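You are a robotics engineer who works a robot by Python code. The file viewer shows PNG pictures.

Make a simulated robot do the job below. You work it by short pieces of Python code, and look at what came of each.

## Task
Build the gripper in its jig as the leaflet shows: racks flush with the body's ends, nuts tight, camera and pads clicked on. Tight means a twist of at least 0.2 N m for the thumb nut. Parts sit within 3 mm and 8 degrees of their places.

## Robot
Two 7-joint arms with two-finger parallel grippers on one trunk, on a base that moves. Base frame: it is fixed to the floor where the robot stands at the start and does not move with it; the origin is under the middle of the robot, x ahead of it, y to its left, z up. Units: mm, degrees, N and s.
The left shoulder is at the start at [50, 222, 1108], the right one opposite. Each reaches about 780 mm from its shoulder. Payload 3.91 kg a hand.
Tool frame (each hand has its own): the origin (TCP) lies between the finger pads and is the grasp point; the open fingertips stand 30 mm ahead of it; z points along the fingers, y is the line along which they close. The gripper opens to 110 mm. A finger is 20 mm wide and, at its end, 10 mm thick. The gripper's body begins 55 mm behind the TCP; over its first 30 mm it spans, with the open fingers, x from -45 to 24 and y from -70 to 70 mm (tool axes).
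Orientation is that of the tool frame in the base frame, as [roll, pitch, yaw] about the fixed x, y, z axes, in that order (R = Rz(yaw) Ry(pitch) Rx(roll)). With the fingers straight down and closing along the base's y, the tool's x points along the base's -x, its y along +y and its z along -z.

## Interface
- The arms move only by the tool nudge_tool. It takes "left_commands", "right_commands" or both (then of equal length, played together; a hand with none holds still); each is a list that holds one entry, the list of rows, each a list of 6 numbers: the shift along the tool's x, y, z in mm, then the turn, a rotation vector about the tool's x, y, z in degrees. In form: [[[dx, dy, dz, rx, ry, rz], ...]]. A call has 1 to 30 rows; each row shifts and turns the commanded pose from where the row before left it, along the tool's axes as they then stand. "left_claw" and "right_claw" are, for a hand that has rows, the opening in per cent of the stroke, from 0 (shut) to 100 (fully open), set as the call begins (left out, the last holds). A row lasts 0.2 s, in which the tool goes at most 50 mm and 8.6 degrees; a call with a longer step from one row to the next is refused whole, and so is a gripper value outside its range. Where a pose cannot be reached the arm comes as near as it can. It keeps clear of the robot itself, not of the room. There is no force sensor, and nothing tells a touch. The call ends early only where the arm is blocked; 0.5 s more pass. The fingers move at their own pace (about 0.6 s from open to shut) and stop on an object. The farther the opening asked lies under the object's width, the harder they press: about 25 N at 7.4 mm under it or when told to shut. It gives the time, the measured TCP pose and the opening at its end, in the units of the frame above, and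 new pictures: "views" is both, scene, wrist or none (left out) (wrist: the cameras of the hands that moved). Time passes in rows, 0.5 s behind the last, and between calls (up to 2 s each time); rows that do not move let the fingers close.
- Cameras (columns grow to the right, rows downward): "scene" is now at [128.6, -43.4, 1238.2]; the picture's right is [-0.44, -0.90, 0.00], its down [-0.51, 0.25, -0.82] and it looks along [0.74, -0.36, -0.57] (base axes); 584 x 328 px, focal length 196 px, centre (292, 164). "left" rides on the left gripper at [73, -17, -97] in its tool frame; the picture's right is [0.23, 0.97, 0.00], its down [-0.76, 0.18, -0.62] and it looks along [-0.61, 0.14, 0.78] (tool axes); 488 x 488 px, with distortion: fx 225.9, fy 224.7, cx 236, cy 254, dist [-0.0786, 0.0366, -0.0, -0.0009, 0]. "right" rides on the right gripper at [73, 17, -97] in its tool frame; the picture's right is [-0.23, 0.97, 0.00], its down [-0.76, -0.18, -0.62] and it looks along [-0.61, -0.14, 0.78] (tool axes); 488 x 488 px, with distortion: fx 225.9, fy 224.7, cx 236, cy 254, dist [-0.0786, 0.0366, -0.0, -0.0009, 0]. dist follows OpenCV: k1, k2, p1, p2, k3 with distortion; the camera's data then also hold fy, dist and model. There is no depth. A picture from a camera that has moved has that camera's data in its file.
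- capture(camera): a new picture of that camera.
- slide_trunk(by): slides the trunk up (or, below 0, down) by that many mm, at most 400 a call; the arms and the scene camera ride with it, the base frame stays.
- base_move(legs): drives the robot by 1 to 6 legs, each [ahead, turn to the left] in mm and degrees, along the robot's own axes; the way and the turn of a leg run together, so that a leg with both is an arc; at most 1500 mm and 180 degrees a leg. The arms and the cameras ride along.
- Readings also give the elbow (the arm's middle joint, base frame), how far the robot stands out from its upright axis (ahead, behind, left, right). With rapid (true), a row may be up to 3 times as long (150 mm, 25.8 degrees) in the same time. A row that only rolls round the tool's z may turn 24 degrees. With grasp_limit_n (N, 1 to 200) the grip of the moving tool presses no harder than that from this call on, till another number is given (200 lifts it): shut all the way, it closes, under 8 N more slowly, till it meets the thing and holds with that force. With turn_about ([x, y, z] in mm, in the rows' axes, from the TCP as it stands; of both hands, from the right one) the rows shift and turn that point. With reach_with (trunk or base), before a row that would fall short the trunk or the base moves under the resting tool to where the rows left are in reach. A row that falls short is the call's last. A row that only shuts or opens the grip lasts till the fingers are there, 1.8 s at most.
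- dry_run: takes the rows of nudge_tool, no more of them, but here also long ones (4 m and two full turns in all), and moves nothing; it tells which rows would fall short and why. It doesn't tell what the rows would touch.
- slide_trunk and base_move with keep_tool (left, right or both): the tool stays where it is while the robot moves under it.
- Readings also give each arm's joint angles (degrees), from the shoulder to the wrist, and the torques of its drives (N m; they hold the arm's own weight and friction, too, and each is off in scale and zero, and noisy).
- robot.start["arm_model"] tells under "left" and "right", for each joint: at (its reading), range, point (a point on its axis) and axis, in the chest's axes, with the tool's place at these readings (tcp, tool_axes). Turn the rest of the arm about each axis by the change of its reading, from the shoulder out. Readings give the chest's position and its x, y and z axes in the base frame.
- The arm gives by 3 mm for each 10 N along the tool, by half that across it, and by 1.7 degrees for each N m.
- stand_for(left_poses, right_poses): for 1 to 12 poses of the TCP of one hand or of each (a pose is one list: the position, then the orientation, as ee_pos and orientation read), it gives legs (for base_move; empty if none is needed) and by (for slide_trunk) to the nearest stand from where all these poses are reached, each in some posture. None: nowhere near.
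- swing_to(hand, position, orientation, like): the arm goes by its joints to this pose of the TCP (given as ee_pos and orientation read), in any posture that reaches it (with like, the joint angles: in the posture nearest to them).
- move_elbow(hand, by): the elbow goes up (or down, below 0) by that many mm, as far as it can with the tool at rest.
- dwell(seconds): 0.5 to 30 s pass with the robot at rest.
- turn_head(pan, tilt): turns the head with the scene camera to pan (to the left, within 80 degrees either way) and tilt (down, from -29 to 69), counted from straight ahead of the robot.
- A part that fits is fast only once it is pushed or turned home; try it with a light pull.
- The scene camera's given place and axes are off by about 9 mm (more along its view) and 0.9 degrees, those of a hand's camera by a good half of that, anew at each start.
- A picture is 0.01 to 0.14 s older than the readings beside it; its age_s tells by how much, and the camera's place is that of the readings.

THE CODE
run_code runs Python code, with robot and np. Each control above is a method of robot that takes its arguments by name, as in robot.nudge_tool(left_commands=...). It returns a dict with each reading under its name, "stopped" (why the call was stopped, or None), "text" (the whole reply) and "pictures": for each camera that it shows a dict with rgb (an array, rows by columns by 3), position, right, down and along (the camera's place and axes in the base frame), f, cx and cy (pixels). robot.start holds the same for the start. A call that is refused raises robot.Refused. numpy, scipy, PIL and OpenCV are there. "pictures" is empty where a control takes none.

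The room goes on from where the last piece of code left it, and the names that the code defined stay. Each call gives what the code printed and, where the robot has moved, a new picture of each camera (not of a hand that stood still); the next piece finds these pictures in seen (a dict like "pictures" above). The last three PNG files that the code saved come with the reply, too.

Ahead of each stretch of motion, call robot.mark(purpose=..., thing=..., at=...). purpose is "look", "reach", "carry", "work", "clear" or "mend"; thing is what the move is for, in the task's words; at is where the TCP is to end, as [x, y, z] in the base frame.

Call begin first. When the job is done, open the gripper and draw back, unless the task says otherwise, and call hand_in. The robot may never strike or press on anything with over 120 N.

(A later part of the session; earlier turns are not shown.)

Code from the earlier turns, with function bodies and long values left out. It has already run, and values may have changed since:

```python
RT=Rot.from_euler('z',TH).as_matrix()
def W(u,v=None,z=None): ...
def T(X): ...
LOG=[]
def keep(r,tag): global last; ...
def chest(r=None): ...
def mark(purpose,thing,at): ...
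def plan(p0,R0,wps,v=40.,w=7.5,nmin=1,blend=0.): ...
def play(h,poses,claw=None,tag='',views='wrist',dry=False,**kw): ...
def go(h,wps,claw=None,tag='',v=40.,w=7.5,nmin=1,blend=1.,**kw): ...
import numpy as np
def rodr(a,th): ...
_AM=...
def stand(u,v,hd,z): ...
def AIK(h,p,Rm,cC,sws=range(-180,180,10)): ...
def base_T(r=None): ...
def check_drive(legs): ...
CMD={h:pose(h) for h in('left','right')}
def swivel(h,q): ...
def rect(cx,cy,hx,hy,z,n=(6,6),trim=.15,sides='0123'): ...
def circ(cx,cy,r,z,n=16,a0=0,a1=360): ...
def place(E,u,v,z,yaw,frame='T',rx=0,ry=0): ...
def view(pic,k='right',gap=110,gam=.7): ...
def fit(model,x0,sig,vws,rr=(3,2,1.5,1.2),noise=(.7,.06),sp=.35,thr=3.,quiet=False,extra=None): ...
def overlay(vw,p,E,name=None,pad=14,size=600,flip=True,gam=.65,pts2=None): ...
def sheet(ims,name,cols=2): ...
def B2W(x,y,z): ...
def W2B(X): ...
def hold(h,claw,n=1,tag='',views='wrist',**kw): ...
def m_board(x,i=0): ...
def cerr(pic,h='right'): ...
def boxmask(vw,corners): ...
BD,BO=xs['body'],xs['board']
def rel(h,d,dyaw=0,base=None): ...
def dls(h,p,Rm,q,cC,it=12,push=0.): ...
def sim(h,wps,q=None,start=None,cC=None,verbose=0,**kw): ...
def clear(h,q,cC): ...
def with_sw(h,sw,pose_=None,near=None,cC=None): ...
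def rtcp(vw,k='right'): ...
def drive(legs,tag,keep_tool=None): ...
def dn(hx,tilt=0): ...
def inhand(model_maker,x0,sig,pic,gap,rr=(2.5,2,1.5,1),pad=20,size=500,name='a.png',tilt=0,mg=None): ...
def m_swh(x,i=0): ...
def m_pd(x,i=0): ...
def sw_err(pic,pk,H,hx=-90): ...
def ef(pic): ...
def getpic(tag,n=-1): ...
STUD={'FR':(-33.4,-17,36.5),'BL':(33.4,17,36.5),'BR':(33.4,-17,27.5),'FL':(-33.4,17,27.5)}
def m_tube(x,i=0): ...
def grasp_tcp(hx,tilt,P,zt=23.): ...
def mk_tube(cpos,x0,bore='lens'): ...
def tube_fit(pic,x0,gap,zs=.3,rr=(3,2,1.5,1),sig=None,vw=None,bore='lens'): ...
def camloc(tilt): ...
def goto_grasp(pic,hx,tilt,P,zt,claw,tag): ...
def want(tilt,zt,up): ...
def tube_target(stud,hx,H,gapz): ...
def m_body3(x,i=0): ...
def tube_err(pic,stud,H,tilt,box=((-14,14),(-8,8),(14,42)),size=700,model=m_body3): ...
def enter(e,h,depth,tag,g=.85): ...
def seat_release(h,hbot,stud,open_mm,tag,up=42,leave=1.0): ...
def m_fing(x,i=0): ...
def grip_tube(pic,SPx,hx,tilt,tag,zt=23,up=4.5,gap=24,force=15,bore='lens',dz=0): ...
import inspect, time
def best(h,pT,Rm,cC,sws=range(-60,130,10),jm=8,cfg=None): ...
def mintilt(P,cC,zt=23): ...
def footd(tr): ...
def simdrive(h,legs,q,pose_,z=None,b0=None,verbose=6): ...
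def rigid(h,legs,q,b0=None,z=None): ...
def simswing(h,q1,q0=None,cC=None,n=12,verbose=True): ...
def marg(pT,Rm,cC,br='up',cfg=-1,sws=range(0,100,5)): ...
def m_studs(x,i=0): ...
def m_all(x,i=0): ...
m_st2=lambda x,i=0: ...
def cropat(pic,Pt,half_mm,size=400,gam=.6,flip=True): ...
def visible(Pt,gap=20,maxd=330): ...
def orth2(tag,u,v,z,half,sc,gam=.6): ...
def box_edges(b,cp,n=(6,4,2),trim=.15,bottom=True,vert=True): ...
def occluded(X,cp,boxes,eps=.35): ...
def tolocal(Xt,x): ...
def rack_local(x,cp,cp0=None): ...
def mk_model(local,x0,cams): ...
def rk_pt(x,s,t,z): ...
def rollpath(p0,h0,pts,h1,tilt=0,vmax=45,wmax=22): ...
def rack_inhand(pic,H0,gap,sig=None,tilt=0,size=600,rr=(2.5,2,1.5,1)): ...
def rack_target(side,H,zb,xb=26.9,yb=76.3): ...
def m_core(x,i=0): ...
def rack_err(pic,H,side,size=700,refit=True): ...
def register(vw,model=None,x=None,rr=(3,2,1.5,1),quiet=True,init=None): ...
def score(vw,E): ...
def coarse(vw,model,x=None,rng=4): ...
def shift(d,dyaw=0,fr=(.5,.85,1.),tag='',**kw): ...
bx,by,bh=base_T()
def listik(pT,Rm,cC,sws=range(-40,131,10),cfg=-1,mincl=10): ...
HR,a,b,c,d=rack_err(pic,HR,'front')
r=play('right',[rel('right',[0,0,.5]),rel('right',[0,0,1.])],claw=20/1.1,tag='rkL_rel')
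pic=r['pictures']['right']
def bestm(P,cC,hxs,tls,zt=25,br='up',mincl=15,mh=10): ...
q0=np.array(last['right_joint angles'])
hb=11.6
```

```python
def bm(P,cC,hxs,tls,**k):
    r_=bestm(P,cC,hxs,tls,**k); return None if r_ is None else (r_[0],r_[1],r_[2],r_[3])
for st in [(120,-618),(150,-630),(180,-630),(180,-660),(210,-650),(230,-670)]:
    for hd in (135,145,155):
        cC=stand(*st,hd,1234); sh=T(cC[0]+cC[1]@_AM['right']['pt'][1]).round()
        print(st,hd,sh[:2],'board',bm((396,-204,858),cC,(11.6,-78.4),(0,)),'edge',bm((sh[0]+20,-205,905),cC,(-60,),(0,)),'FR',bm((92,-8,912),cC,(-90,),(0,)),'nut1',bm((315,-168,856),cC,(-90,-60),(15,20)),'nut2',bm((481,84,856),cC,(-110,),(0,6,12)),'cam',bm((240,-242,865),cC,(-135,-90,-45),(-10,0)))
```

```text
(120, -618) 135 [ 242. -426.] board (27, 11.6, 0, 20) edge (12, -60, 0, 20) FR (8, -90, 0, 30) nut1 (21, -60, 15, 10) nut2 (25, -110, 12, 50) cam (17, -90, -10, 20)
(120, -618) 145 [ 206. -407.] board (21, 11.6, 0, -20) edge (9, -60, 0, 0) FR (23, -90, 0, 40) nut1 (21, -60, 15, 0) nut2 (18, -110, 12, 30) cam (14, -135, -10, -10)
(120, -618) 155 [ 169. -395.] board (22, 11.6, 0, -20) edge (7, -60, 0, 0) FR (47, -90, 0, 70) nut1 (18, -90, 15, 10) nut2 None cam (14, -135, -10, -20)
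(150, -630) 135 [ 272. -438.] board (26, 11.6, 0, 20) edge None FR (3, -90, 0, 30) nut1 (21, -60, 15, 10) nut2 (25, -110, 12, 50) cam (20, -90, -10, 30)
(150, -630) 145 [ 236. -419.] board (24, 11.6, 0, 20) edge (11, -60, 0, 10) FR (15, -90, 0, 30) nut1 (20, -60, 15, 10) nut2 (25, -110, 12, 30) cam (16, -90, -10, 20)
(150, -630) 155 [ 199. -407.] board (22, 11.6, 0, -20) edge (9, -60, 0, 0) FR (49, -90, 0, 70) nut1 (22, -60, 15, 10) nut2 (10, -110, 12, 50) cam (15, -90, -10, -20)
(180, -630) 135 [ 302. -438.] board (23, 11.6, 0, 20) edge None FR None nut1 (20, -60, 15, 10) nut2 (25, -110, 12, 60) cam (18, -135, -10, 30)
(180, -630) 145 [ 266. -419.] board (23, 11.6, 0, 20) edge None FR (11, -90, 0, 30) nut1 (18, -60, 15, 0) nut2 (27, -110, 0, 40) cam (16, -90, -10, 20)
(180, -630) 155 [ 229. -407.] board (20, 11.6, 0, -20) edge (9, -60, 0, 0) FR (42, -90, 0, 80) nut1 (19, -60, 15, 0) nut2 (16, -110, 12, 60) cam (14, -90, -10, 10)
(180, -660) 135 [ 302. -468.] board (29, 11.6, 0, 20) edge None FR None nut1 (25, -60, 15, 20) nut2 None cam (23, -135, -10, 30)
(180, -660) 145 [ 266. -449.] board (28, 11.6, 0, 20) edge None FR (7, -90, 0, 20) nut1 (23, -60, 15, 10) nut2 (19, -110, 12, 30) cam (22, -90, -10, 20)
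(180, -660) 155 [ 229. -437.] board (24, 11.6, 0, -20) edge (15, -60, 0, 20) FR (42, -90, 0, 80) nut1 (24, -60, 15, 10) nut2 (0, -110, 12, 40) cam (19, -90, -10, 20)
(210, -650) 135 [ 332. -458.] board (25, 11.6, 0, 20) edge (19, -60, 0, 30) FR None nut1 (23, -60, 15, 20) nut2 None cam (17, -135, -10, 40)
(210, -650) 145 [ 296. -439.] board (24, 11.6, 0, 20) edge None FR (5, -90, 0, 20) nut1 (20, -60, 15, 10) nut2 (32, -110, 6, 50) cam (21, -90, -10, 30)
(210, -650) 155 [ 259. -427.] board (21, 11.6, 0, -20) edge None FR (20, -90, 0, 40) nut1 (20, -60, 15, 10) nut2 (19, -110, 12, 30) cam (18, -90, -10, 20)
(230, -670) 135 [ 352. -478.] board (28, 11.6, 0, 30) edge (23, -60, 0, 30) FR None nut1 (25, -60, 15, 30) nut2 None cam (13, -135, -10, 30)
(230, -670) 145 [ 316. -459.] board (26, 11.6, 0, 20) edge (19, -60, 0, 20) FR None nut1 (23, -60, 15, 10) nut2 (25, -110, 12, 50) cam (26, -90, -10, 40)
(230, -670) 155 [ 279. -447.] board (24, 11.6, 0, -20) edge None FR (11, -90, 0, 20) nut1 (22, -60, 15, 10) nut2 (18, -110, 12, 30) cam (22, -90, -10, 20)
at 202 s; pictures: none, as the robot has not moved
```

```python
legs=[[0,31],[128,0],[0,-50.5]]
tr=check_drive(legs); print([a.min().round() for a in footd(tr)])
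P1_=(W(128,-95,992),dn(-50,0))
wp0=[rel('right',[0,0,62]),P1_]
q1=sim('right',wp0)
ps2,cC2=rigid('right',legs,q1)
for hb,hm in ((11.6,-20),(-78.4,-80)):
    print('== hb',hb)
    wp=[(W(225,-185,955),dn((hm-70)/2,0)),(W(280,-212,945),dn(hm,0)),(W(350,-216,940),dn(hb,0)),(W(396,-204,925),dn(hb,0)),(W(396,-204,885),dn(hb,0))]
    q=sim('right',wp,q=q1,start=ps2,cC=cC2,verbose=3)
    hp=hb-101.6 if hb>0 else hb-101.6
    wpb=[(W(394,-210,935),dn(hb,0)),(W(350,-220,945),dn(hb,0)),(W(270,-215,950),dn(hb,0)),(W(200,-160,975),dn(hb-25,0)),(W(130,-20,990),dn(hp,0)),(W(125,9,940),dn(hp,0))]
    q=sim('right',wpb,q=q,start=wp[-1],cC=cC2,verbose=0)
```

```text
end [ 150.4 -632.9  148.2] wheel/knee-legs 83 hips-top 68 arms 5 maxu 271.57535272448274
[np.float64(335.0), np.float64(359.0)]
 sim: arm 99 hand 98 err 0.0 jm 25 elbow_u 338 sw 45 q [11, 122, -47, 124, 103, -46, 50]
 rigid: arm 116 hand 63 end [ 181. -117.  992.] hx -69 elbow [ 373. -204. 1379.]
== hb 11.6
   [184, -122, 989] [11, 123, -48, 126, 102, -45, 49] sw 45 el [374, -205, 1380] cl 112 59 e 0.0
   [206, -155, 971] [11, 125, -56, 132, 93, -38, 44] sw 39 el [374, -212, 1388] cl 87 35 e 0.0
   [228, -184, 956] [10, 126, -63, 138, 82, -31, 39] sw 33 el [372, -215, 1394] cl 71 31 e 0.0
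   [254, -199, 950] [9, 129, -70, 140, 74, -25, 31] sw 26 el [369, -220, 1403] cl 59 35 e 0.0
   [280, -210, 945] [7, 131, -77, 141, 66, -19, 23] sw 19 el [366, -224, 1411] cl 50 36 e 0.0
   [306, -214, 943] [5, 132, -82, 139, 58, -12, 14] sw 12 el [360, -225, 1417] cl 42 28 e 0.0
   [333, -215, 941] [4, 132, -88, 137, 50, -7, 6] sw 6 el [358, -226, 1419] cl 38 27 e 0.0
   [369, -211, 933] [5, 131, -96, 132, 43, -2, 0] sw 1 el [366, -225, 1411] cl 33 35 e 0.0
   [396, -204, 895] [14, 123, -104, 124, 41, -2, -2] sw 2 el [396, -218, 1373] cl 32 26 e 0.0
   [396, -204, 885] [16, 121, -106, 123, 41, -4, -2] sw 3 el [402, -216, 1363] cl 34 29 e 0.0
 sim: arm 30 hand 24 err 0.0 jm 15 elbow_u 402 sw 3 q [16, 121, -106, 123, 41, -4, -2]
 sim: arm 32 hand 19 err 20.9 jm 0 elbow_u 397 sw -11 q [-55, 147, -33, 88, 25, 33, 172]
== hb -78.4
   [186, -124, 988] [11, 123, -49, 126, 101, -44, 52] sw 44 el [373, -206, 1382] cl 110 57 e 0.0
   [215, -168, 964] [9, 126, -58, 135, 89, -33, 65] sw 35 el [368, -212, 1395] cl 79 34 e 0.0
   [258, -201, 949] [9, 129, -72, 140, 73, -24, 77] sw 26 el [371, -222, 1404] cl 57 17 e 0.0
   [313, -214, 943] [11, 132, -87, 139, 64, -15, 76] sw 14 el [377, -235, 1413] cl 40 27 e 0.0
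   [369, -210, 933] [7, 131, -96, 132, 62, -3, 71] sw 3 el [371, -229, 1411] cl 32 35 e 0.0
   [396, -204, 895] [17, 123, -106, 124, 59, -4, 69] sw 4 el [401, -222, 1373] cl 32 38 e 0.0
   [396, -204, 885] [21, 122, -108, 123, 58, -6, 69] sw 5 el [410, -224, 1363] cl 34 39 e 0.0
 sim: arm 30 hand 17 err 0.0 jm 15 elbow_u 410 sw 5 q [21, 122, -108, 123, 58, -6, 69]
 sim: arm 32 hand 23 err 0.0 jm 13 elbow_u 403 sw 61 q [-41, 102, 11, 88, 101, -61, 148]
at 202 s; pictures: none, as the robot has not moved
```

```python
for e in LOG:
    if e['cam']=='right' and e['tag'] in('motor_at','sw1_at','sw1_rel','sp1_at','sp1_up','sp2_pre','sp2_at','sp2_hover','pin_at'):
        r_=e['r']; q=np.array(r_['right_joint angles']); print(e['tag'],T(r_['right_ee_pos']).round(),np.round(base_T(r_)),q.round().astype(int).tolist(),round(swivel('right',q)),np.round(clear('right',q,chest(r_))[:2]))
for st in ((150,-633,148),(120,-625,142),(130,-660,145)):
    cC=stand(*st,1231); print(st,T(cC[0]+cC[1]@_AM['right']['pt'][1]).round())
    for pT,hx_,tl_ in (((280,-212,945),-78,0),((345,-216,940),-78,0),((396,-204,885),-78,0),((396,-208,885),-78,12),((396,-204,885),11.6,-15),((396,-204,885),-168.4,15)):
        print('  ',pT,hx_,tl_,[(a[0],a[1],a[2],a[3][5]) for a in listik(pT,dn(hx_,tl_),cC,range(0,100,10),mincl=-20) if a[3][0]<110 and a[3][1]>80])
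```

```text
motor_at [ 465. -247.  902.] [  75. -660.  122.] [-49, 37, 56, 110, 58, -96, 0] 114 [59. 66.]
pin_at [470.   2. 883.] [ 115. -613.  131.] [123, 103, -145, 68, 92, -67, 21] 75 [52. 21.]
sw1_at [ 323. -241.  890.] [ 113. -615.  141.] [67, 131, -124, 138, 56, -45, -20] 47 [51. 54.]
sw1_rel [103. -49. 915.] [ 114. -613.  141.] [74, 82, -97, 103, 82, -68, 73] 77 [49. 94.]
sp1_at [ 172. -256.  883.] [ 113. -613.  141.] [59, 90, -101, 124, 96, -65, 65] 66 [35. 64.]
sp1_up [150.  -8. 973.] [ 114. -614.  141.] [79, 71, -93, 73, 95, -106, 9] 81 [69. 81.]
sp2_pre [ 523. -141.  909.] [ 113. -614.  141.] [58, 132, -126, 116, 21, -40, -44] 31 [57. 21.]
sp2_at [ 526. -144.  882.] [ 114. -614.  141.] [63, 129, -132, 113, 17, -40, -41] 30 [30. 17.]
sp2_hover [102.  -3. 956.] [ 114. -614.  141.] [47, 86, -67, 79, 128, -66, 90] 77 [34. 85.]
(150, -633, 148) [ 225. -418. 1231.]
   (280, -212, 945) -78 0 [(0, 10, 51, -7), (10, 14, 51, -12), (20, 16, 51, -20), (30, 18, 51, -29), (40, 18, 51, -38), (50, 17, 51, -47), (60, 15, 51, -56), (70, 12, 37, -65), (80, 8, 30, -74), (90, 4, 31, -83)]
   (345, -216, 940) -78 0 [(0, 14, 38, -3), (10, 14, 38, -10), (20, 13, 38, -19), (30, 11, 38, -28), (40, 9, 38, -37), (50, 5, 38, -46)]
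   (396, -204, 885) -78 0 [(0, 26, 33, -3), (10, 24, 34, -9), (20, 20, 34, -18), (30, 16, 34, -26), (40, 11, 34, -35), (50, 6, 33, -44)]
   (396, -208, 885) -78 12 [(0, 16, 51, -18), (10, 20, 51, -14), (20, 15, 51, -15), (30, 10, 51, -20), (40, 4, 37, -27)]
   (396, -204, 885) 11.6 -15 [(0, 29, 35, -23), (10, 28, 35, -29), (20, 26, 35, -35), (30, 22, 35, -42), (40, 18, 35, -49), (50, 12, 35, -56), (60, 7, 28, -63)]
   (396, -204, 885) -168.4 15 [(0, 12, 36, -23), (30, 12, 35, -42), (40, 18, 35, -49), (50, 12, 35, -56), (60, 7, 28, -63)]
(120, -625, 142) [ 217. -419. 1231.]
   (280, -212, 945) -78 0 [(0, 9, 51, -6), (10, 13, 51, -11), (20, 17, 51, -20), (30, 19, 51, -29), (40, 20, 51, -38), (50, 20, 51, -47), (60, 19, 51, -56), (70, 16, 42, -65), (80, 12, 36, -74), (90, 8, 37, -83)]
   (345, -216, 940) -78 0 [(0, 14, 38, -2), (10, 15, 38, -10), (20, 15, 38, -19), (30, 14, 38, -28), (40, 12, 38, -37), (50, 9, 38, -46), (60, 6, 38, -55), (70, 3, 32, -64)]
   (396, -204, 885) -78 0 [(0, 27, 34, -2), (10, 26, 34, -9), (20, 23, 34, -18), (30, 20, 34, -26), (40, 16, 34, -35), (50, 11, 34, -44), (60, 6, 32, -52)]
   (396, -208, 885) -78 12 [(0, 13, 51, -17), (10, 23, 51, -13), (20, 19, 51, -14), (30, 14, 51, -19), (40, 8, 44, -26), (50, 3, 35, -34)]
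   (396, -204, 885) 11.6 -15 [(0, 28, 35, -23), (10, 29, 35, -28), (20, 28, 35, -34), (30, 25, 35, -41), (40, 22, 35, -48), (50, 17, 35, -56), (60, 12, 35, -63), (70, 6, 31, -70)]
   (396, -204, 885) -168.4 15 [(0, 10, 36, -23), (20, 4, 35, -34), (30, 14, 35, -41), (40, 22, 35, -48), (50, 17, 35, -56), (60, 12, 35, -63), (70, 6, 31, -70)]
(130, -660, 145) [ 216. -449. 1231.]
   (280, -212, 945) -78 0 [(0, 10, 51, -1), (10, 14, 51, -9), (20, 17, 51, -19), (30, 19, 51, -28), (40, 20, 51, -37), (50, 20, 51, -46), (60, 19, 51, -56), (70, 17, 49, -65), (80, 14, 42, -74), (90, 10, 42, -83)]
   (345, -216, 940) -78 0 [(10, 15, 38, -10), (20, 15, 38, -19), (30, 15, 38, -28), (40, 13, 38, -37), (50, 11, 38, -46), (60, 8, 38, -55), (70, 5, 35, -64)]
   (396, -204, 885) -78 0 [(10, 26, 34, -9), (20, 24, 34, -18), (30, 21, 34, -26), (40, 17, 34, -35), (50, 13, 34, -44), (60, 8, 34, -52), (70, 4, 33, -60)]
   (396, -208, 885) -78 12 [(10, 24, 51, -9), (20, 20, 51, -11), (30, 15, 51, -18), (40, 11, 50, -25), (50, 5, 38, -33)]
   (396, -204, 885) 11.6 -15 [(0, 28, 35, -18), (10, 29, 35, -24), (20, 28, 35, -32), (30, 26, 35, -39), (40, 22, 35, -47), (50, 18, 35, -54), (60, 14, 35, -62), (70, 8, 35, -69), (80, 3, 35, -76)]
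   (396, -204, 885) -168.4 15 [(0, 2, 36, -18), (20, 10, 35, -32), (30, 19, 35, -39), (40, 22, 35, -47), (50, 18, 35, -54), (60, 13, 35, -62), (70, 8, 35, -69), (80, 3, 36, -76)]
at 202 s; pictures: none, as the robot has not moved
```

```python
legs=[[0,25],[140,0],[0,-49.5]]
tr=check_drive(legs); print([a.min().round() for a in footd(tr)])
P1_=(W(105,-100,995),dn(-25,-8))
wp0=[rel('right',[0,0,62]),P1_]
q1=sim('right',wp0)
ps2,cC2=rigid('right',legs,q1)
hb,tb=11.6,-15; gB=grasp_tcp(hb,tb,[396.4,-204.2,858.5],26.5); print(gB)
wp=[(W(215,-200,960),dn(-10,tb)),(W(280,-218,945),dn(hb,tb)),(W(350,-218,940),dn(hb,tb)),(W(gB[0]+6,gB[1]-2,925),dn(hb,tb)),(W(*gB),dn(hb,tb))]
q=sim('right',wp,q=q1,start=ps2,cC=cC2,verbose=3)
wpb=[(W(gB[0],-210,938),dn(hb,tb)),(W(350,-220,948),dn(hb,tb)),(W(260,-218,952),dn(hb,tb)),(W(185,-180,975),dn(hb-20,tb)),(W(128,-20,992),dn(-85,tb)),(W(125,2,940),dn(-90,tb))]
q=sim('right',wpb,q=q,start=wp[-1],cC=cC2,verbose=4)
print('nut2')
for tl_ in (6,12):
    gn=grasp_tcp(-115,tl_,[481,84,856],25)
    wpn=[(W(135,5,1000),dn(-100,0)),(W(290,20,1185),dn(-110,tl_)),(W(420,50,1188),dn(-115,tl_)),(W(470,70,1130),dn(-115,tl_)),(W(*gn),dn(-115,tl_))]
    sim('right',wpn,q=q,start=wpb[-1],cC=cC2,verbose=6)
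```

```text
end [ 135.  -622.7  143.2] wheel/knee-legs 76 hips-top 81 arms -2 maxu 271.57535272448274
[np.float64(326.0), np.float64(359.0)]
 sim: arm 100 hand 98 err 0.0 jm 34 elbow_u 327 sw 57 q [7, 112, -34, 118, 104, -64, 27]
 rigid: arm 121 hand 62 end [ 187. -106.  995.] hx -50 elbow [ 393. -188. 1336.]
[ 389.7 -205.6  884.1]
   [189, -111, 993] [7, 112, -35, 119, 103, -64, 26] sw 57 el [392, -189, 1337] cl 119 61 e 0.0
   [197, -138, 983] [6, 113, -36, 125, 99, -63, 22] sw 55 el [391, -189, 1340] cl 112 52 e 0.0
   [205, -166, 973] [4, 113, -37, 131, 93, -63, 18] sw 54 el [388, -187, 1340] cl 107 45 e 0.0
   [215, -192, 963] [1, 113, -38, 136, 85, -63, 15] sw 52 el [384, -183, 1337] cl 106 46 e 0.0
   [241, -207, 954] [1, 117, -45, 141, 76, -57, 10] sw 44 el [380, -190, 1356] cl 92 44 e 0.0
   [279, -216, 946] [0, 122, -57, 144, 64, -47, 3] sw 32 el [376, -200, 1377] cl 72 40 e 2.5
   [333, -217, 941] [3, 127, -73, 143, 52, -36, 3] sw 19 el [379, -216, 1397] cl 51 31 e 0.0
   [382, -210, 923] [4, 126, -84, 136, 43, -28, 3] sw 10 el [387, -218, 1390] cl 39 36 e 0.0
   [390, -206, 884] [7, 117, -88, 130, 38, -30, 6] sw 10 el [402, -203, 1349] cl 37 30 e 0.0
 sim: arm 37 hand 23 err 2.7 jm 19 elbow_u 402 sw 10 q [7, 117, -88, 130, 38, -30, 6]
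   [390, -206, 894] [6, 119, -87, 132, 39, -30, 5] sw 10 el [399, -206, 1360] cl 37 32 e 0.0
   [357, -217, 945] [3, 130, -78, 142, 49, -31, 2] sw 13 el [375, -225, 1409] cl 45 24 e 0.0
   [280, -218, 952] [4, 122, -59, 144, 66, -48, -1] sw 34 el [384, -206, 1378] cl 72 41 e 6.2
   [216, -196, 966] [6, 111, -40, 139, 80, -67, 7] sw 56 el [393, -185, 1328] cl 112 52 e 0.0
   [179, -164, 977] [5, 101, -28, 129, 88, -80, 15] sw 69 el [394, -171, 1281] cl 97 71 e 0.0
   [168, -132, 980] [6, 95, -24, 119, 92, -86, 22] sw 76 el [393, -167, 1254] cl 78 76 e 0.0
   [156, -99, 984] [9, 87, -19, 109, 92, -94, 30] sw 86 el [388, -164, 1216] cl 48 83 e 0.0
   [144, -66, 987] [15, 79, -18, 99, 89, -101, 39] sw 96 el [375, -161, 1179] cl 18 91 e 0.0
   [133, -33, 991] [23, 73, -19, 89, 86, -105, 48] sw 104 el [355, -156, 1156] cl 1 102 e 0.0
   [126, -2, 949] [28, 67, -23, 77, 80, -101, 50] sw 108 el [332, -154, 1132] cl 0 89 e 0.0
   [125, 2, 940] [28, 66, -23, 75, 79, -100, 49] sw 108 el [328, -154, 1128] cl 1 85 e 0.0
 sim: arm -2 hand 24 err 6.2 jm 10 elbow_u 399 sw 108 q [28, 66, -23, 75, 79, -100, 49]
nut2
   [126, 2, 947] [27, 67, -23, 77, 80, -100, 52] sw 107 el [334, -154, 1133] cl -1 87 e 0.0
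   [160, 7, 1030] [11, 92, -15, 95, 90, -86, 70] sw 86 el [392, -165, 1240] cl 73 99 e 0.0
   [236, 15, 1121] [23, 116, -33, 95, 110, -78, 61] sw 67 el [416, -216, 1351] cl 130 77 e 0.0
   [324, 28, 1186] [32, 124, -41, 86, 114, -84, 49] sw 67 el [435, -254, 1374] cl 111 42 e 0.0
   [433, 55, 1171] [37, 122, -53, 67, 114, -84, 33] sw 67 el [445, -250, 1354] cl 101 34 e 0.0
   [472, 73, 1069] [43, 113, -71, 60, 115, -72, 26] sw 60 el [448, -228, 1310] cl 64 25 e 0.0
   [477, 78, 950] [47, 102, -92, 53, 124, -57, 21] sw 47 el [431, -198, 1262] cl 44 30 e 0.0
   [480, 82, 881] [46, 91, -106, 42, 141, -50, 12] sw 32 el [402, -173, 1220] cl 18 21 e 0.0
 sim: arm -3 hand 9 err 0.0 jm 15 elbow_u 448 sw 32 q [46, 91, -106, 42, 141, -50, 12]
   [126, 2, 947] [27, 67, -23, 77, 80, -100, 52] sw 107 el [334, -154, 1133] cl -1 87 e 0.0
   [160, 7, 1030] [10, 93, -15, 96, 90, -84, 70] sw 85 el [392, -166, 1244] cl 76 98 e 0.0
   [236, 15, 1121] [23, 118, -35, 99, 107, -75, 64] sw 65 el [418, -222, 1358] cl 128 76 e 0.0
   [325, 28, 1186] [33, 127, -43, 92, 111, -78, 53] sw 65 el [439, -267, 1382] cl 107 42 e 0.0
   [433, 55, 1171] [39, 125, -56, 75, 111, -78, 37] sw 66 el [453, -267, 1361] cl 93 35 e 0.0
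   [472, 72, 1069] [46, 117, -74, 69, 111, -65, 31] sw 59 el [457, -245, 1320] cl 59 13 e 0.0
   [476, 77, 950] [49, 106, -94, 63, 116, -48, 29] sw 47 el [443, -212, 1274] cl 35 31 e 0.0
   [479, 79, 880] [51, 96, -108, 53, 130, -40, 22] sw 35 el [418, -185, 1237] cl 23 12 e 0.0
 sim: arm -3 hand 2 err 0.0 jm 15 elbow_u 457 sw 35 q [51, 96, -108, 53, 130, -40, 22]
at 202 s; pictures: none, as the robot has not moved
```

```python
def simq(h,wps,q,start,cC,**kw):
    ps=plan(*start,wps,**{'v':25,'w':5,'blend':1.3,**kw}); ma=mh=mj=m6=1e9; me=0; m4=0; rg=_AM[h]['rg']; dq=0
    for p_,R_ in ps:
        q2,e=dls(h,p_,R_,q,cC,6,push=1.); dq=max(dq,abs(q2-q).max()); q=q2; a,b,E=clear(h,q,cC); ma=min(ma,a); mh=min(mh,b); me=max(me,e); mj=min(mj,np.minimum(q-rg[:,0],rg[:,1]-q)[[0,1,2,4,5,6]].min()); m6=min(m6,abs(q[5])); m4=max(m4,q[3])
    return q,dict(arm=round(ma),hand=round(mh),err=round(me,1),jm=round(mj),j6=round(m6),j4=round(m4),dq=round(dq),sw=round(swivel(h,q)))
t0=time.time()
for st in ((135,-623,143),(130,-635,150)):
  cC2=stand(*st,1231); print('=====',st)
  for hb,tb in ((11.6,0),(11.6,-8),(11.6,-15),(11.6,10),(-78.4,0),(-78.4,-8),(-168.4,10),(-168.4,-10)):
    gB=grasp_tcp(hb,tb,[396.4,-204.2,858.5],26.5); hp=hb-101.6 if hb>-100 else hb+78.4
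    lean=dn(hb,tb)[:,2]@RT; ve=-212+lean[1]*110
    for sw0 in (45,65):
        S0_=(W(187,-110,990),dn(hb*.5-35,tb*.5)); q=with_sw('right',sw0,S0_,np.array([20,110,-45,119,103,-64,26]),cC2)
        wp=[(W(225,ve+22,955),dn(hb,tb)),(W(290,ve+4,942),dn(hb,tb)),(W(350,ve-2,938),dn(hb,tb)),(W(gB[0],gB[1],922),dn(hb,tb)),(W(*gB),dn(hb,tb))]
        qa,sa=simq('right',wp,q,S0_,cC2)
        gp=grasp_tcp(hp,tb,[125.3,9,912],26.5)
        wpb=[(W(gB[0],ve,935),dn(hb,tb)),(W(350,ve-2,945),dn(hb,tb)),(W(280,ve+4,948),dn(hb,tb)),(W(200,ve+40,970),dn(hb,tb)),(W(gp[0],gp[1]-20,992),dn(hp,tb)),(W(*gp),dn(hp,tb))]
        qb,sb=simq('right',wpb,qa,wp[-1],cC2)
        print(hb,tb,sw0,list(sa.values()),list(sb.values()))
print(list(sa),time.time()-t0)
```

```text
===== (135, -623, 143)
11.6 0 45 [29, 14, np.float64(0.0), 16, 3, 140, 7, 7] [33, 15, np.float64(0.0), 14, 1, 141, 7, 37]
11.6 0 65 [29, 14, np.float64(0.0), 16, 12, 140, 7, 14] [7, 15, np.float64(0.0), 14, 10, 141, 8, 94]
11.6 -8 45 [33, 16, np.float64(0.0), 17, 17, 141, 7, 9] [34, 15, np.float64(0.0), 13, 15, 142, 8, 34]
11.6 -8 65 [33, 16, np.float64(0.0), 18, 23, 141, 6, 16] [-1, 15, np.float64(0.0), 16, 22, 142, 6, 102]
11.6 -15 45 [35, 15, np.float64(0.0), 18, 26, 142, 8, 7] [35, 15, np.float64(0.0), 6, 25, 142, 8, 33]
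11.6 -15 65 [35, 15, np.float64(0.0), 21, 32, 142, 6, 14] [-1, 15, np.float64(0.0), 9, 31, 142, 7, 109]
11.6 10 45 [30, 9, np.float64(0.0), 13, 12, 138, 12, 25] [32, 9, np.float64(0.0), 7, 10, 138, 10, 19]
11.6 10 65 [30, 9, np.float64(0.0), 11, 23, 138, 10, 29] [20, 9, np.float64(0.0), 9, 21, 138, 11, 87]
-78.4 0 45 [29, 15, np.float64(0.0), 16, 3, 140, 7, 6] [33, 15, np.float64(0.0), 14, 1, 141, 8, 32]
-78.4 0 65 [29, 15, np.float64(0.0), 16, 12, 140, 6, 14] [9, 15, np.float64(0.0), 14, 10, 141, 8, 93]
-78.4 -8 45 [2, 15, np.float64(0.0), 16, 16, 138, 10, 10] [9, 17, np.float64(0.0), 14, 15, 139, 9, 28]
-78.4 -8 65 [2, 15, np.float64(0.0), 17, 23, 138, 8, 19] [9, 17, np.float64(0.0), 15, 24, 139, 8, 86]
-168.4 10 45 [34, 14, np.float64(0.0), 0, 28, 141, 16, 20] [29, 12, np.float64(0.0), 4, 30, 142, 6, 84]
-168.4 10 65 [34, 14, np.float64(0.0), 2, 30, 141, 6, 22] [30, 12, np.float64(0.0), 4, 31, 142, 6, 84]
-168.4 -10 45 [30, 5, np.float64(0.0), 13, 4, 138, 10, 24] [32, 8, np.float64(0.0), 6, 8, 138, 19, 50]
-168.4 -10 65 [30, 5, np.float64(0.0), 12, 20, 138, 12, 27] [2, 8, np.float64(0.0), 10, 17, 138, 11, 102]
===== (130, -635, 150)
11.6 0 45 [26, 14, np.float64(0.0), 13, 0, 139, 13, -15] [31, 15, np.float64(0.0), 4, 2, 139, 17, 16]
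11.6 0 65 [29, 14, np.float64(0.0), 7, 20, 139, 7, 22] [33, 15, np.float64(0.0), 6, 21, 139, 10, 72]
11.6 -8 45 [33, 16, np.float64(0.0), 15, 13, 140, 6, 8] [34, 15, np.float64(0.0), 13, 12, 140, 11, 59]
11.6 -8 65 [32, 16, np.float64(0.0), 11, 26, 140, 5, 22] [33, 15, np.float64(0.0), 9, 26, 140, 5, 76]
11.6 -15 45 [35, 15, np.float64(0.0), 17, 23, 141, 7, 6] [35, 15, np.float64(0.0), 15, 22, 141, 13, 50]
11.6 -15 65 [35, 15, np.float64(0.0), 14, 34, 141, 5, 20] [35, 15, np.float64(0.0), 13, 33, 141, 5, 80]
11.6 10 45 [30, 9, np.float64(0.0), 4, 21, 136, 9, 29] [32, 9, np.float64(0.0), 3, 9, 136, 8, 7]
11.6 10 65 [30, 9, np.float64(0.0), 1, 29, 136, 8, 34] [32, 9, np.float64(0.0), 2, 11, 136, 8, 7]
-78.4 0 45 [29, 15, np.float64(0.0), 14, 2, 139, 10, -10] [32, 15, np.float64(0.0), 12, 1, 139, 12, 67]
-78.4 0 65 [29, 15, np.float64(0.0), 7, 20, 139, 7, 23] [33, 15, np.float64(0.0), 6, 21, 139, 9, 72]
-78.4 -8 45 [2, 15, np.float64(0.0), 14, 20, 136, 8, 14] [9, 17, np.float64(0.0), 11, 20, 137, 8, 38]
-78.4 -8 65 [2, 15, np.float64(0.0), 8, 33, 136, 6, 29] [9, 17, np.float64(0.0), 7, 34, 137, 7, 66]
-168.4 10 45 [34, 14, np.float64(0.0), 3, 21, 140, 7, 14] [34, 12, np.float64(0.0), 7, 21, 140, 6, 67]
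-168.4 10 65 [34, 14, np.float64(0.0), 9, 32, 140, 6, 27] [34, 12, np.float64(0.0), 9, 32, 140, 6, 70]
-168.4 -10 45 [30, 5, np.float64(0.0), 5, 12, 136, 8, 27] [32, 8, np.float64(0.0), 4, 9, 136, 8, 84]
-168.4 -10 65 [30, 5, np.float64(0.0), 2, 29, 136, 9, 33] [32, 8, np.float64(0.0), 2, 13, 136, 8, 80]
['arm', 'hand', 'err', 'jm', 'j6', 'j4', 'dq', 'sw'] 8.061506271362305
at 202 s; pictures: none, as the robot has not moved
```

```python
legs=[[0,26.3],[141,0],[0,-44]]
P1_=(W(165,-90,995),dn(-15,-8))
wp0=[rel('right',[0,0,62]),P1_]
q1=sim('right',wp0)
ps2,cC2=rigid('right',legs,q1)
hb,tb=11.6,-15; gB=grasp_tcp(hb,tb,[396.4,-204.2,858.5],26.5)
wp=[(W(225,-188,957),dn(hb-8,tb)),(W(290,-208,942),dn(hb,tb)),(W(350,-215,938),dn(hb,tb)),(W(gB[0]-2,gB[1]-1,925),dn(hb,tb)),(W(*gB),dn(hb,tb))]
q=sim('right',wp,q=q1,start=ps2,cC=cC2)
wpb=[(W(gB[0],-210,935),dn(hb,tb)),(W(350,-215,945),dn(hb,tb)),(W(280,-206,950),dn(hb,tb)),(W(200,-170,972),dn(hb,tb)),(W(125,-18,992),dn(-90,tb)),(W(125,16,940),dn(-90,tb))]
q=sim('right',wpb,q=q,start=wp[-1],cC=cC2)
r=go('right',wp0,tag='rkL_up',blend=.6,claw=40/1.1); pic=r['pictures']['right']
```

```text
sim: arm 99 hand 95 err 0.0 jm 25 elbow_u 351 sw 46 q [15, 122, -52, 123, 105, -55, 10]
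 rigid: arm 125 hand 70 end [ 186. -116.  995.] hx -33 elbow [ 355. -197. 1376.]
 sim: arm 37 hand 21 err 0.0 jm 18 elbow_u 378 sw 5 q [19, 119, -107, 129, 31, -26, 10]
 sim: arm 37 hand 20 err 0.0 jm 16 elbow_u 376 sw 52 q [-47, 105, 9, 74, 125, -68, 39]
right t=204.6 T=[165.6 -91.2 997.3] err=[ 0.6 -1.2  2.3] rot=[0.2 0.1 0. ] gap=39.4 elbow=[ 350.2 -120.9 1377. ] q=[15, 123, -52, 124, 106, -54, 10] stop=None
at 205 s; pictures: scene, right
```

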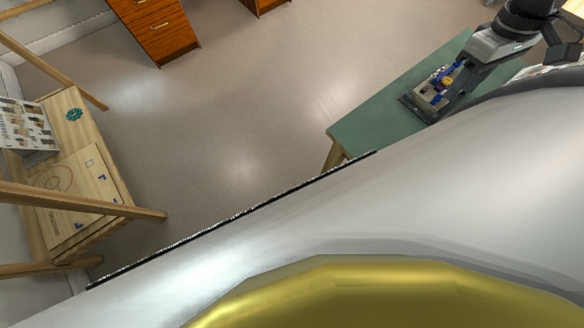

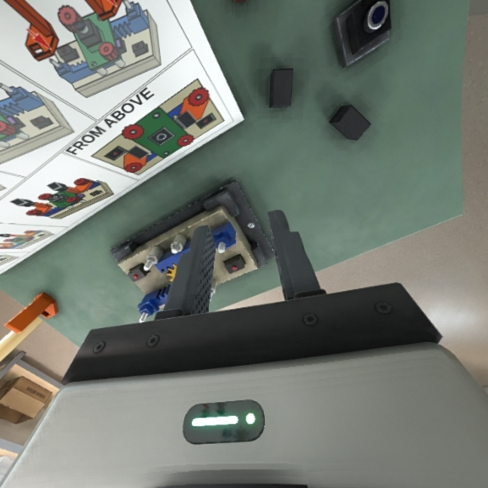

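```python
mark('reach','board',W(*gB))
rigid('right',legs,np.array(last['right_joint angles'])); tr=check_drive(legs)
pic=drive(legs,'base7')
q=sim('right',wp)
q=sim('right',wpb,q=q,start=wp[-1])
```

```text
rigid: arm 125 hand 70 end [ 187. -118.  997.] hx -33 elbow [ 355. -199. 1380.]
end [ 134.8 -626.2  150. ] wheel/knee-legs 80 hips-top 78 arms 70 maxu 271.6321557934235
None [ 134.4 -627.3  150.5]
right t=209.4 T=[ 180.9 -117.8  997.1] err=[ 0.4 -1.3  0.1] rot=[0.1 0.2 0.1] gap=39.4 elbow=[ 350.7 -199.1 1380.4] q=[15, 123, -52, 124, 106, -55, 11] stop=None
 sim: arm 37 hand 21 err 0.0 jm 18 elbow_u 376 sw 4 q [20, 119, -108, 128, 31, -26, 10]
 sim: arm 37 hand 20 err 0.0 jm 16 elbow_u 373 sw 52 q [-46, 105, 8, 74, 125, -68, 39]
at 209 s; pictures: scene, right, left
```

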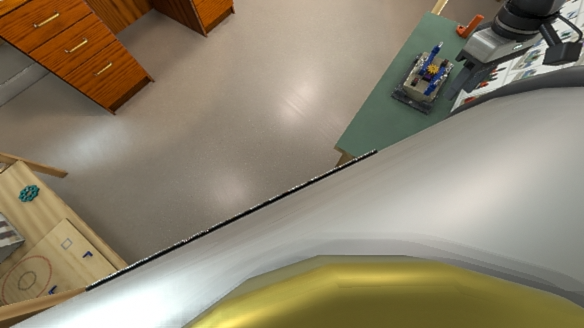

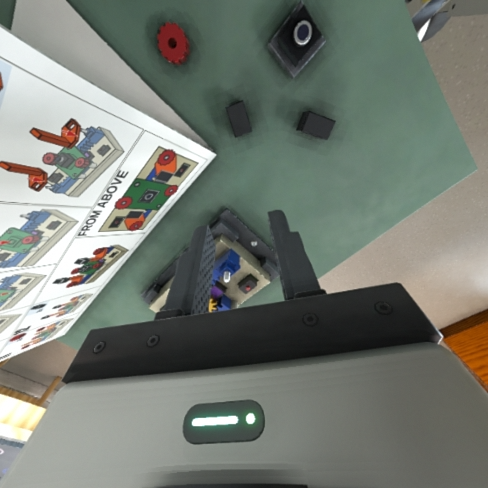

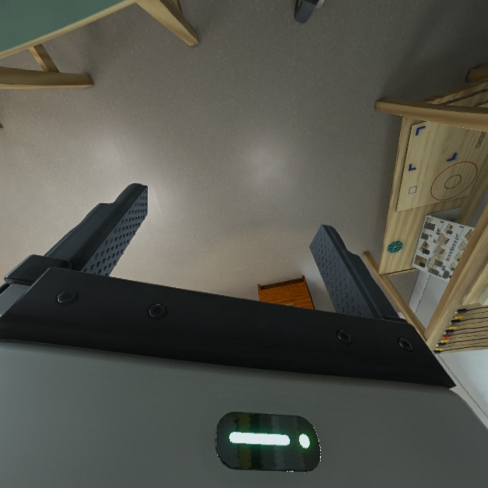

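```python
r=go('right',wp[:-1],tag='bo_pre',claw=38/1.1,v=36,blend=.7); pic=r['pictures']['right']; cerr(pic)
vw=view(pic,gap=38)
x=fit(m_board,BO,dict(u=2.5,v=2.5,z=.6,yaw=2),[vw],rr=(4,3,2,1.5,1),noise=None); overlay(vw,vw['p'],m_board(x),'a.png',size=700)
```

```text
right t=212.2 T=[ 388.9 -205.8  924.1] err=[ 1.2  0.7 -0.9] rot=[ 0.1  0.2 -0.1] gap=37.8 elbow=[ 354.7 -218.8 1397.6] q=[13, 128, -103, 133, 35, -21, 6] stop=None
  true-cmd [1.19, 0.42, -0.89] [-0.05, 0.25, -0.07]
u=396.27(0.08) v=-205.60(0.07) z=854.14(0.31) yaw=101.67(0.14)
  n/med [(70, 0.24)]
at 212 s; pictures: scene, right, a.png
```

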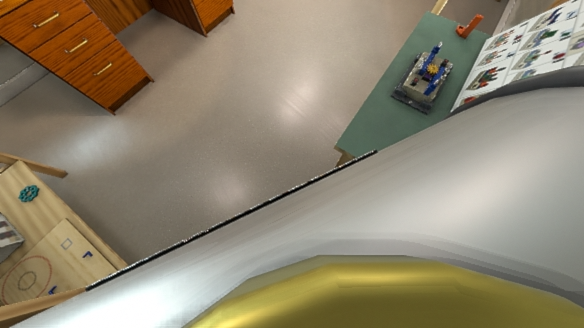

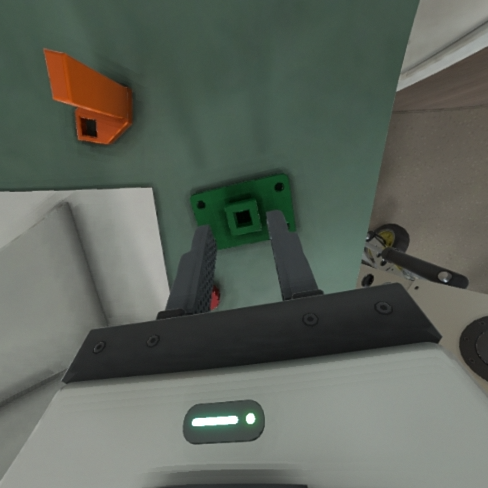

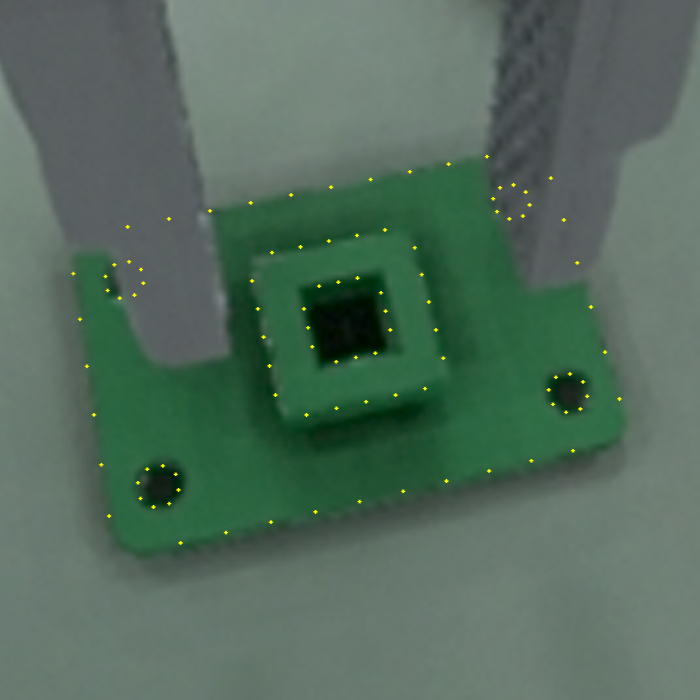

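```python
BO2=dict(x); hb=BO2['yaw']-90
pic=goto_grasp(pic,hb,tb,[BO2['u']+1*np.cos(np.radians(hb)),BO2['v'],857.3],30,36,'bo_at'); cerr(pic)
w_=want(tb,30,-3.5); HB0=dict(BO2,u=w_['u']-1,v=0,z=w_['z'],yaw=90)
H_=inhand(m_board,HB0,dict(u=1.5,v=1.5,z=.8,yaw=1),pic,36,tilt=tb,size=500); im1=inhand.img; print(HB0['u'],HB0['z'])
```

```text
d [  0.8  -1.  -37.8]
right t=213.0 T=[ 387.8 -209.2  886.5] err=[-0.7 -1.6 -0.7] rot=[ 0.1  0.1 -0. ] gap=35.9 elbow=[ 374.3 -201.8 1354. ] q=[20, 120, -108, 129, 30, -26, 10] stop=None
  true-cmd [-0.4, -0.22, -0.24] [0.01, 0.13, -0.14]
u=8.88(0.08) v=0.32(0.06) z=-32.76(0.24) yaw=90.83(0.16)
  n/med [(64, 0.24)] 
6.764571353075622 -32.47777478867205
at 213 s; pictures: scene, right, a.png
```

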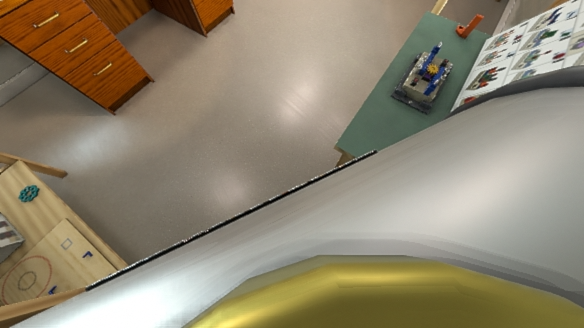

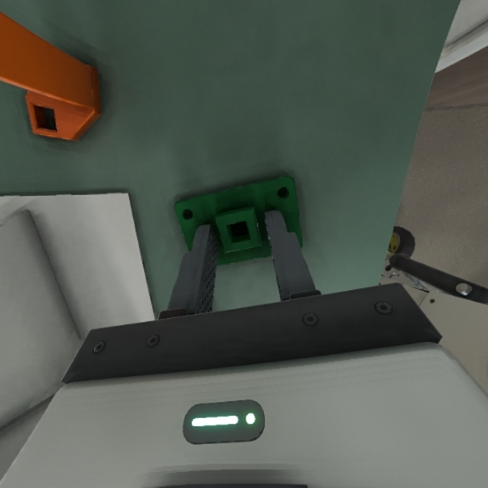

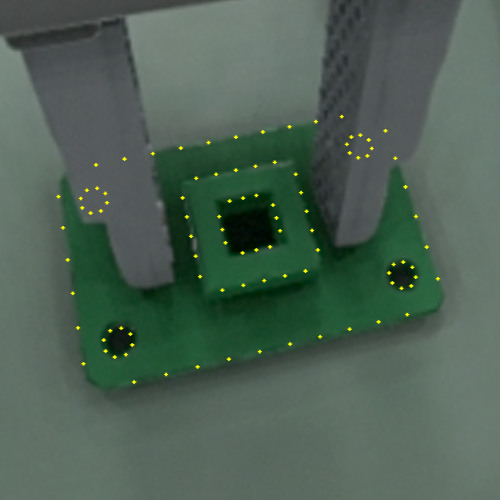

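```python
r=hold('right',0,tag='bo_grip',grasp_limit_n=30); pic=r['pictures']['right']
HB=inhand(m_board,dict(H_,v=0,yaw=90),dict(u=1,v=1,z=.5,yaw=1),pic,last['right_finger_gap'],tilt=tb,size=600)
def board_target(H,zbot,hxp=-90):
    hx=hxp-(H['yaw']-90); return T(B2W(0,0,zbot+4.2))-rodr(np.array([0,0,1.]),np.radians(hx))@[H['u'],H['v'],H['z']],hx
tgt,hxp=board_target(HB,41.5); print(tgt,hxp)
p0=T(CMD['right'][0])
wpb=[(W(p0[0],p0[1]-3,938),dn(hb,tb)),(W(350,-215,948),dn(hb,tb)),(W(280,-208,952),dn(hb,tb)),(W(195,-172,975),dn(hb,tb)),(W(tgt[0]+2,-40,998),dn(-70,tb)),(W(tgt[0],tgt[1],992),dn(hxp,tb)),(W(*tgt),dn(hxp,tb))]
q=sim('right',wpb,verbose=6)
```

```text
right t=213.6 T=[ 388.6 -209.2  887.3] err=[ 0.2 -1.6  0.1] rot=[-0.   0.1 -0.1] gap=25.2 elbow=[ 376.9 -202.7 1356.2] q=[20, 120, -109, 130, 30, -26, 10] stop=None
u=8.57(0.07) v=0.05(0.07) z=-32.86(0.22) yaw=90.28(0.15)
  n/med [(52, 0.15)] 
[125.3  17.6 962.2] -90.28336270602156
   [388, -208, 897] [18, 122, -107, 131, 32, -25, 9] sw 4 el [372, -205, 1367] cl 39 34 e 0.0
   [312, -211, 950] [5, 131, -82, 143, 50, -31, 5] sw 13 el [329, -210, 1415] cl 55 25 e 0.0
   [206, -175, 972] [-1, 128, -48, 139, 82, -46, -4] sw 33 el [307, -188, 1403] cl 117 61 e 0.0
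   [176, -136, 981] [-2, 123, -39, 126, 100, -55, 1] sw 40 el [309, -176, 1384] cl 138 79 e 0.0
   [157, -97, 988] [-4, 119, -33, 113, 112, -61, 11] sw 45 el [309, -164, 1364] cl 152 89 e 0.0
   [137, -59, 995] [-9, 114, -26, 100, 120, -67, 24] sw 48 el [304, -152, 1344] cl 159 102 e 0.0
   [126, -5, 994] [-20, 110, -14, 84, 126, -71, 36] sw 51 el [295, -139, 1317] cl 158 110 e 0.0
   [125, 18, 962] [-37, 107, -1, 75, 129, -69, 38] sw 49 el [280, -128, 1292] cl 126 96 e 0.0
 sim: arm 39 hand 21 err 0.2 jm 15 elbow_u 372 sw 49 q [-37, 107, -1, 75, 129, -69, 38]
at 214 s; pictures: scene, right, a.png
```

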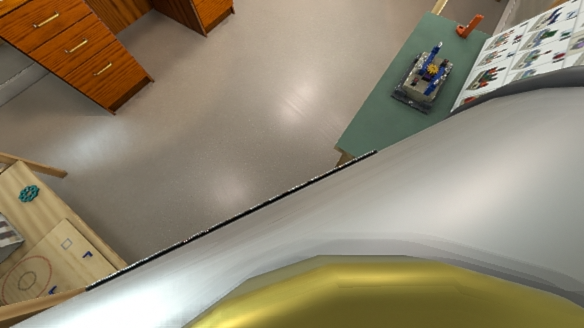

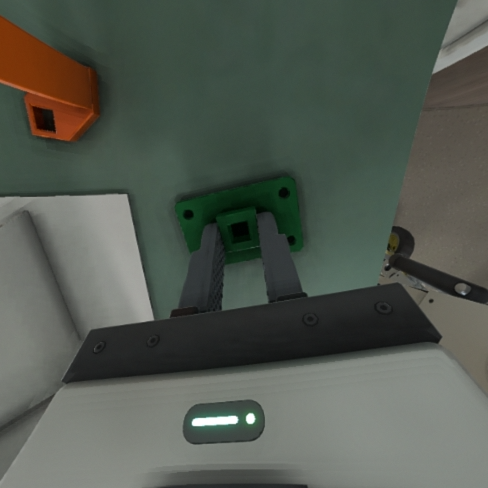

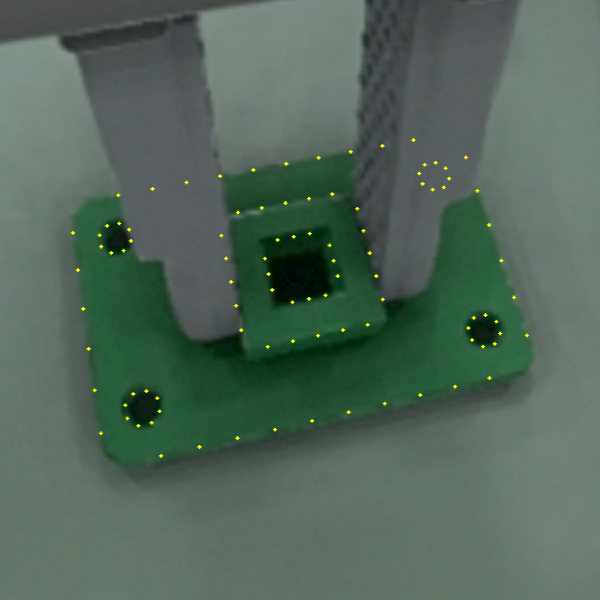

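```python
mark('carry','board',W(tgt[0],tgt[1],tgt[2]-22))
r=go('right',wpb,tag='bo_hover',v=34,blend=.7); pic=r['pictures']['right']; cerr(pic)
def m_jig(x,i=0):
    E=[rect(0,0,x['hw'],x['hl'],0,(12,22),.06)]+[rect(a*21.7,a*56.3,6.28,9.74,11.1,(4,5)) for a in(-1,1)]
    return place(np.vstack(E),x['u'],x['v'],x['z'],x['yaw'])
def levelled(vh,tilt):
    tp_,Rt_=rtcp(vh); return T(tp_),RT.T@Rt_@(RT.T@dn(0,tilt)).T
def maskT(vw,P_): boxmask(vw,[W(*p) for p in P_]); return vw
def board_err(pic,H,tilt,refit=True):
    gap=last['right_finger_gap']
    if refit: H=inhand(m_board,H,dict(u=.7,v=.5,z=.4,yaw=.5),pic,gap,tilt=tilt,size=600,rr=(2,1.5,1))
    v0=view(pic,gap=gap); tp,Rl=levelled(v0,tilt); Rz=rodr(np.array([0,0,1.]),np.radians(H['yaw']))
    maskT(v0,[tp+Rl@(np.array([H['u'],H['v'],H['z']])+Rz@[a,b,c]) for a in(-42.5,42.5) for b in(-27.5,27.5) for c in(0,-4.5)])
    for sg in(-1,1): maskT(v0,[T(B2W(sg*a,-sg*b,c)) for a in(12,29) for b in(25,77.5) for c in(0,26)])
    vh=register(v0,m_jig,quiet=False,init=coarse(v0,m_jig)); tp,Rl=levelled(vh,tilt)
    f=lambda a,b,c:W2B(W(tp+Rl@(np.array([H['u'],H['v'],H['z']])+Rz@[a,b,c])))
    c=f(0,0,-4.2); ax=f(40,0,-4.2)-f(-40,0,-4.2); yaw=(np.degrees(np.arctan2(ax[1],ax[0]))+90)%180-90
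    print('centre',c.round(2).tolist(),'yaw',round(yaw,2),'lean',np.degrees(Rl[:2,2]).round(2).tolist(),'tcp-cmd',(tp-T(CMD['right'][0])).round(2).tolist())
    E2=np.vstack([place(circ(0,0,2.9,0,10),*T(B2W(*STUD[n])),0) for n in STUD])
    sheet([inhand.img,overlay(vh,vh['p'],m_jig(BD),None,size=600,pts2=E2)],'a.png'); board_err.vh=vh
    return H,c,yaw
HB,c,yw=board_err(pic,HB,tb)
```

```text
right t=215.1 T=[ 306.6 -211.8  949.3] err=[ 181.3 -229.4  -12.9] rot=[  0.2   0.  101.9] gap=25.2 elbow=[ 331.5 -208.9 1412.1] q=[6, 131, -82, 144, 51, -32, 5] stop=None
  true-cmd [180.62, -228.5, -10.8] [0.07, 0.14, 101.82]
u=8.67(0.08) v=0.21(0.07) z=-32.99(0.22) yaw=90.18(0.14)
  n/med [(57, 0.33)] 
u=120.60(0.87) v=12.82(1.22) z=883.62(0.75) yaw=-0.22(0.19)
  n/med [(35, 0.22)] 
centre [194.55, -221.08, 30.58] yaw -78.06 lean [0.12, 0.06] tcp-cmd [186.01, -231.73, -10.78]
at 215 s; pictures: scene, right, a.png
```

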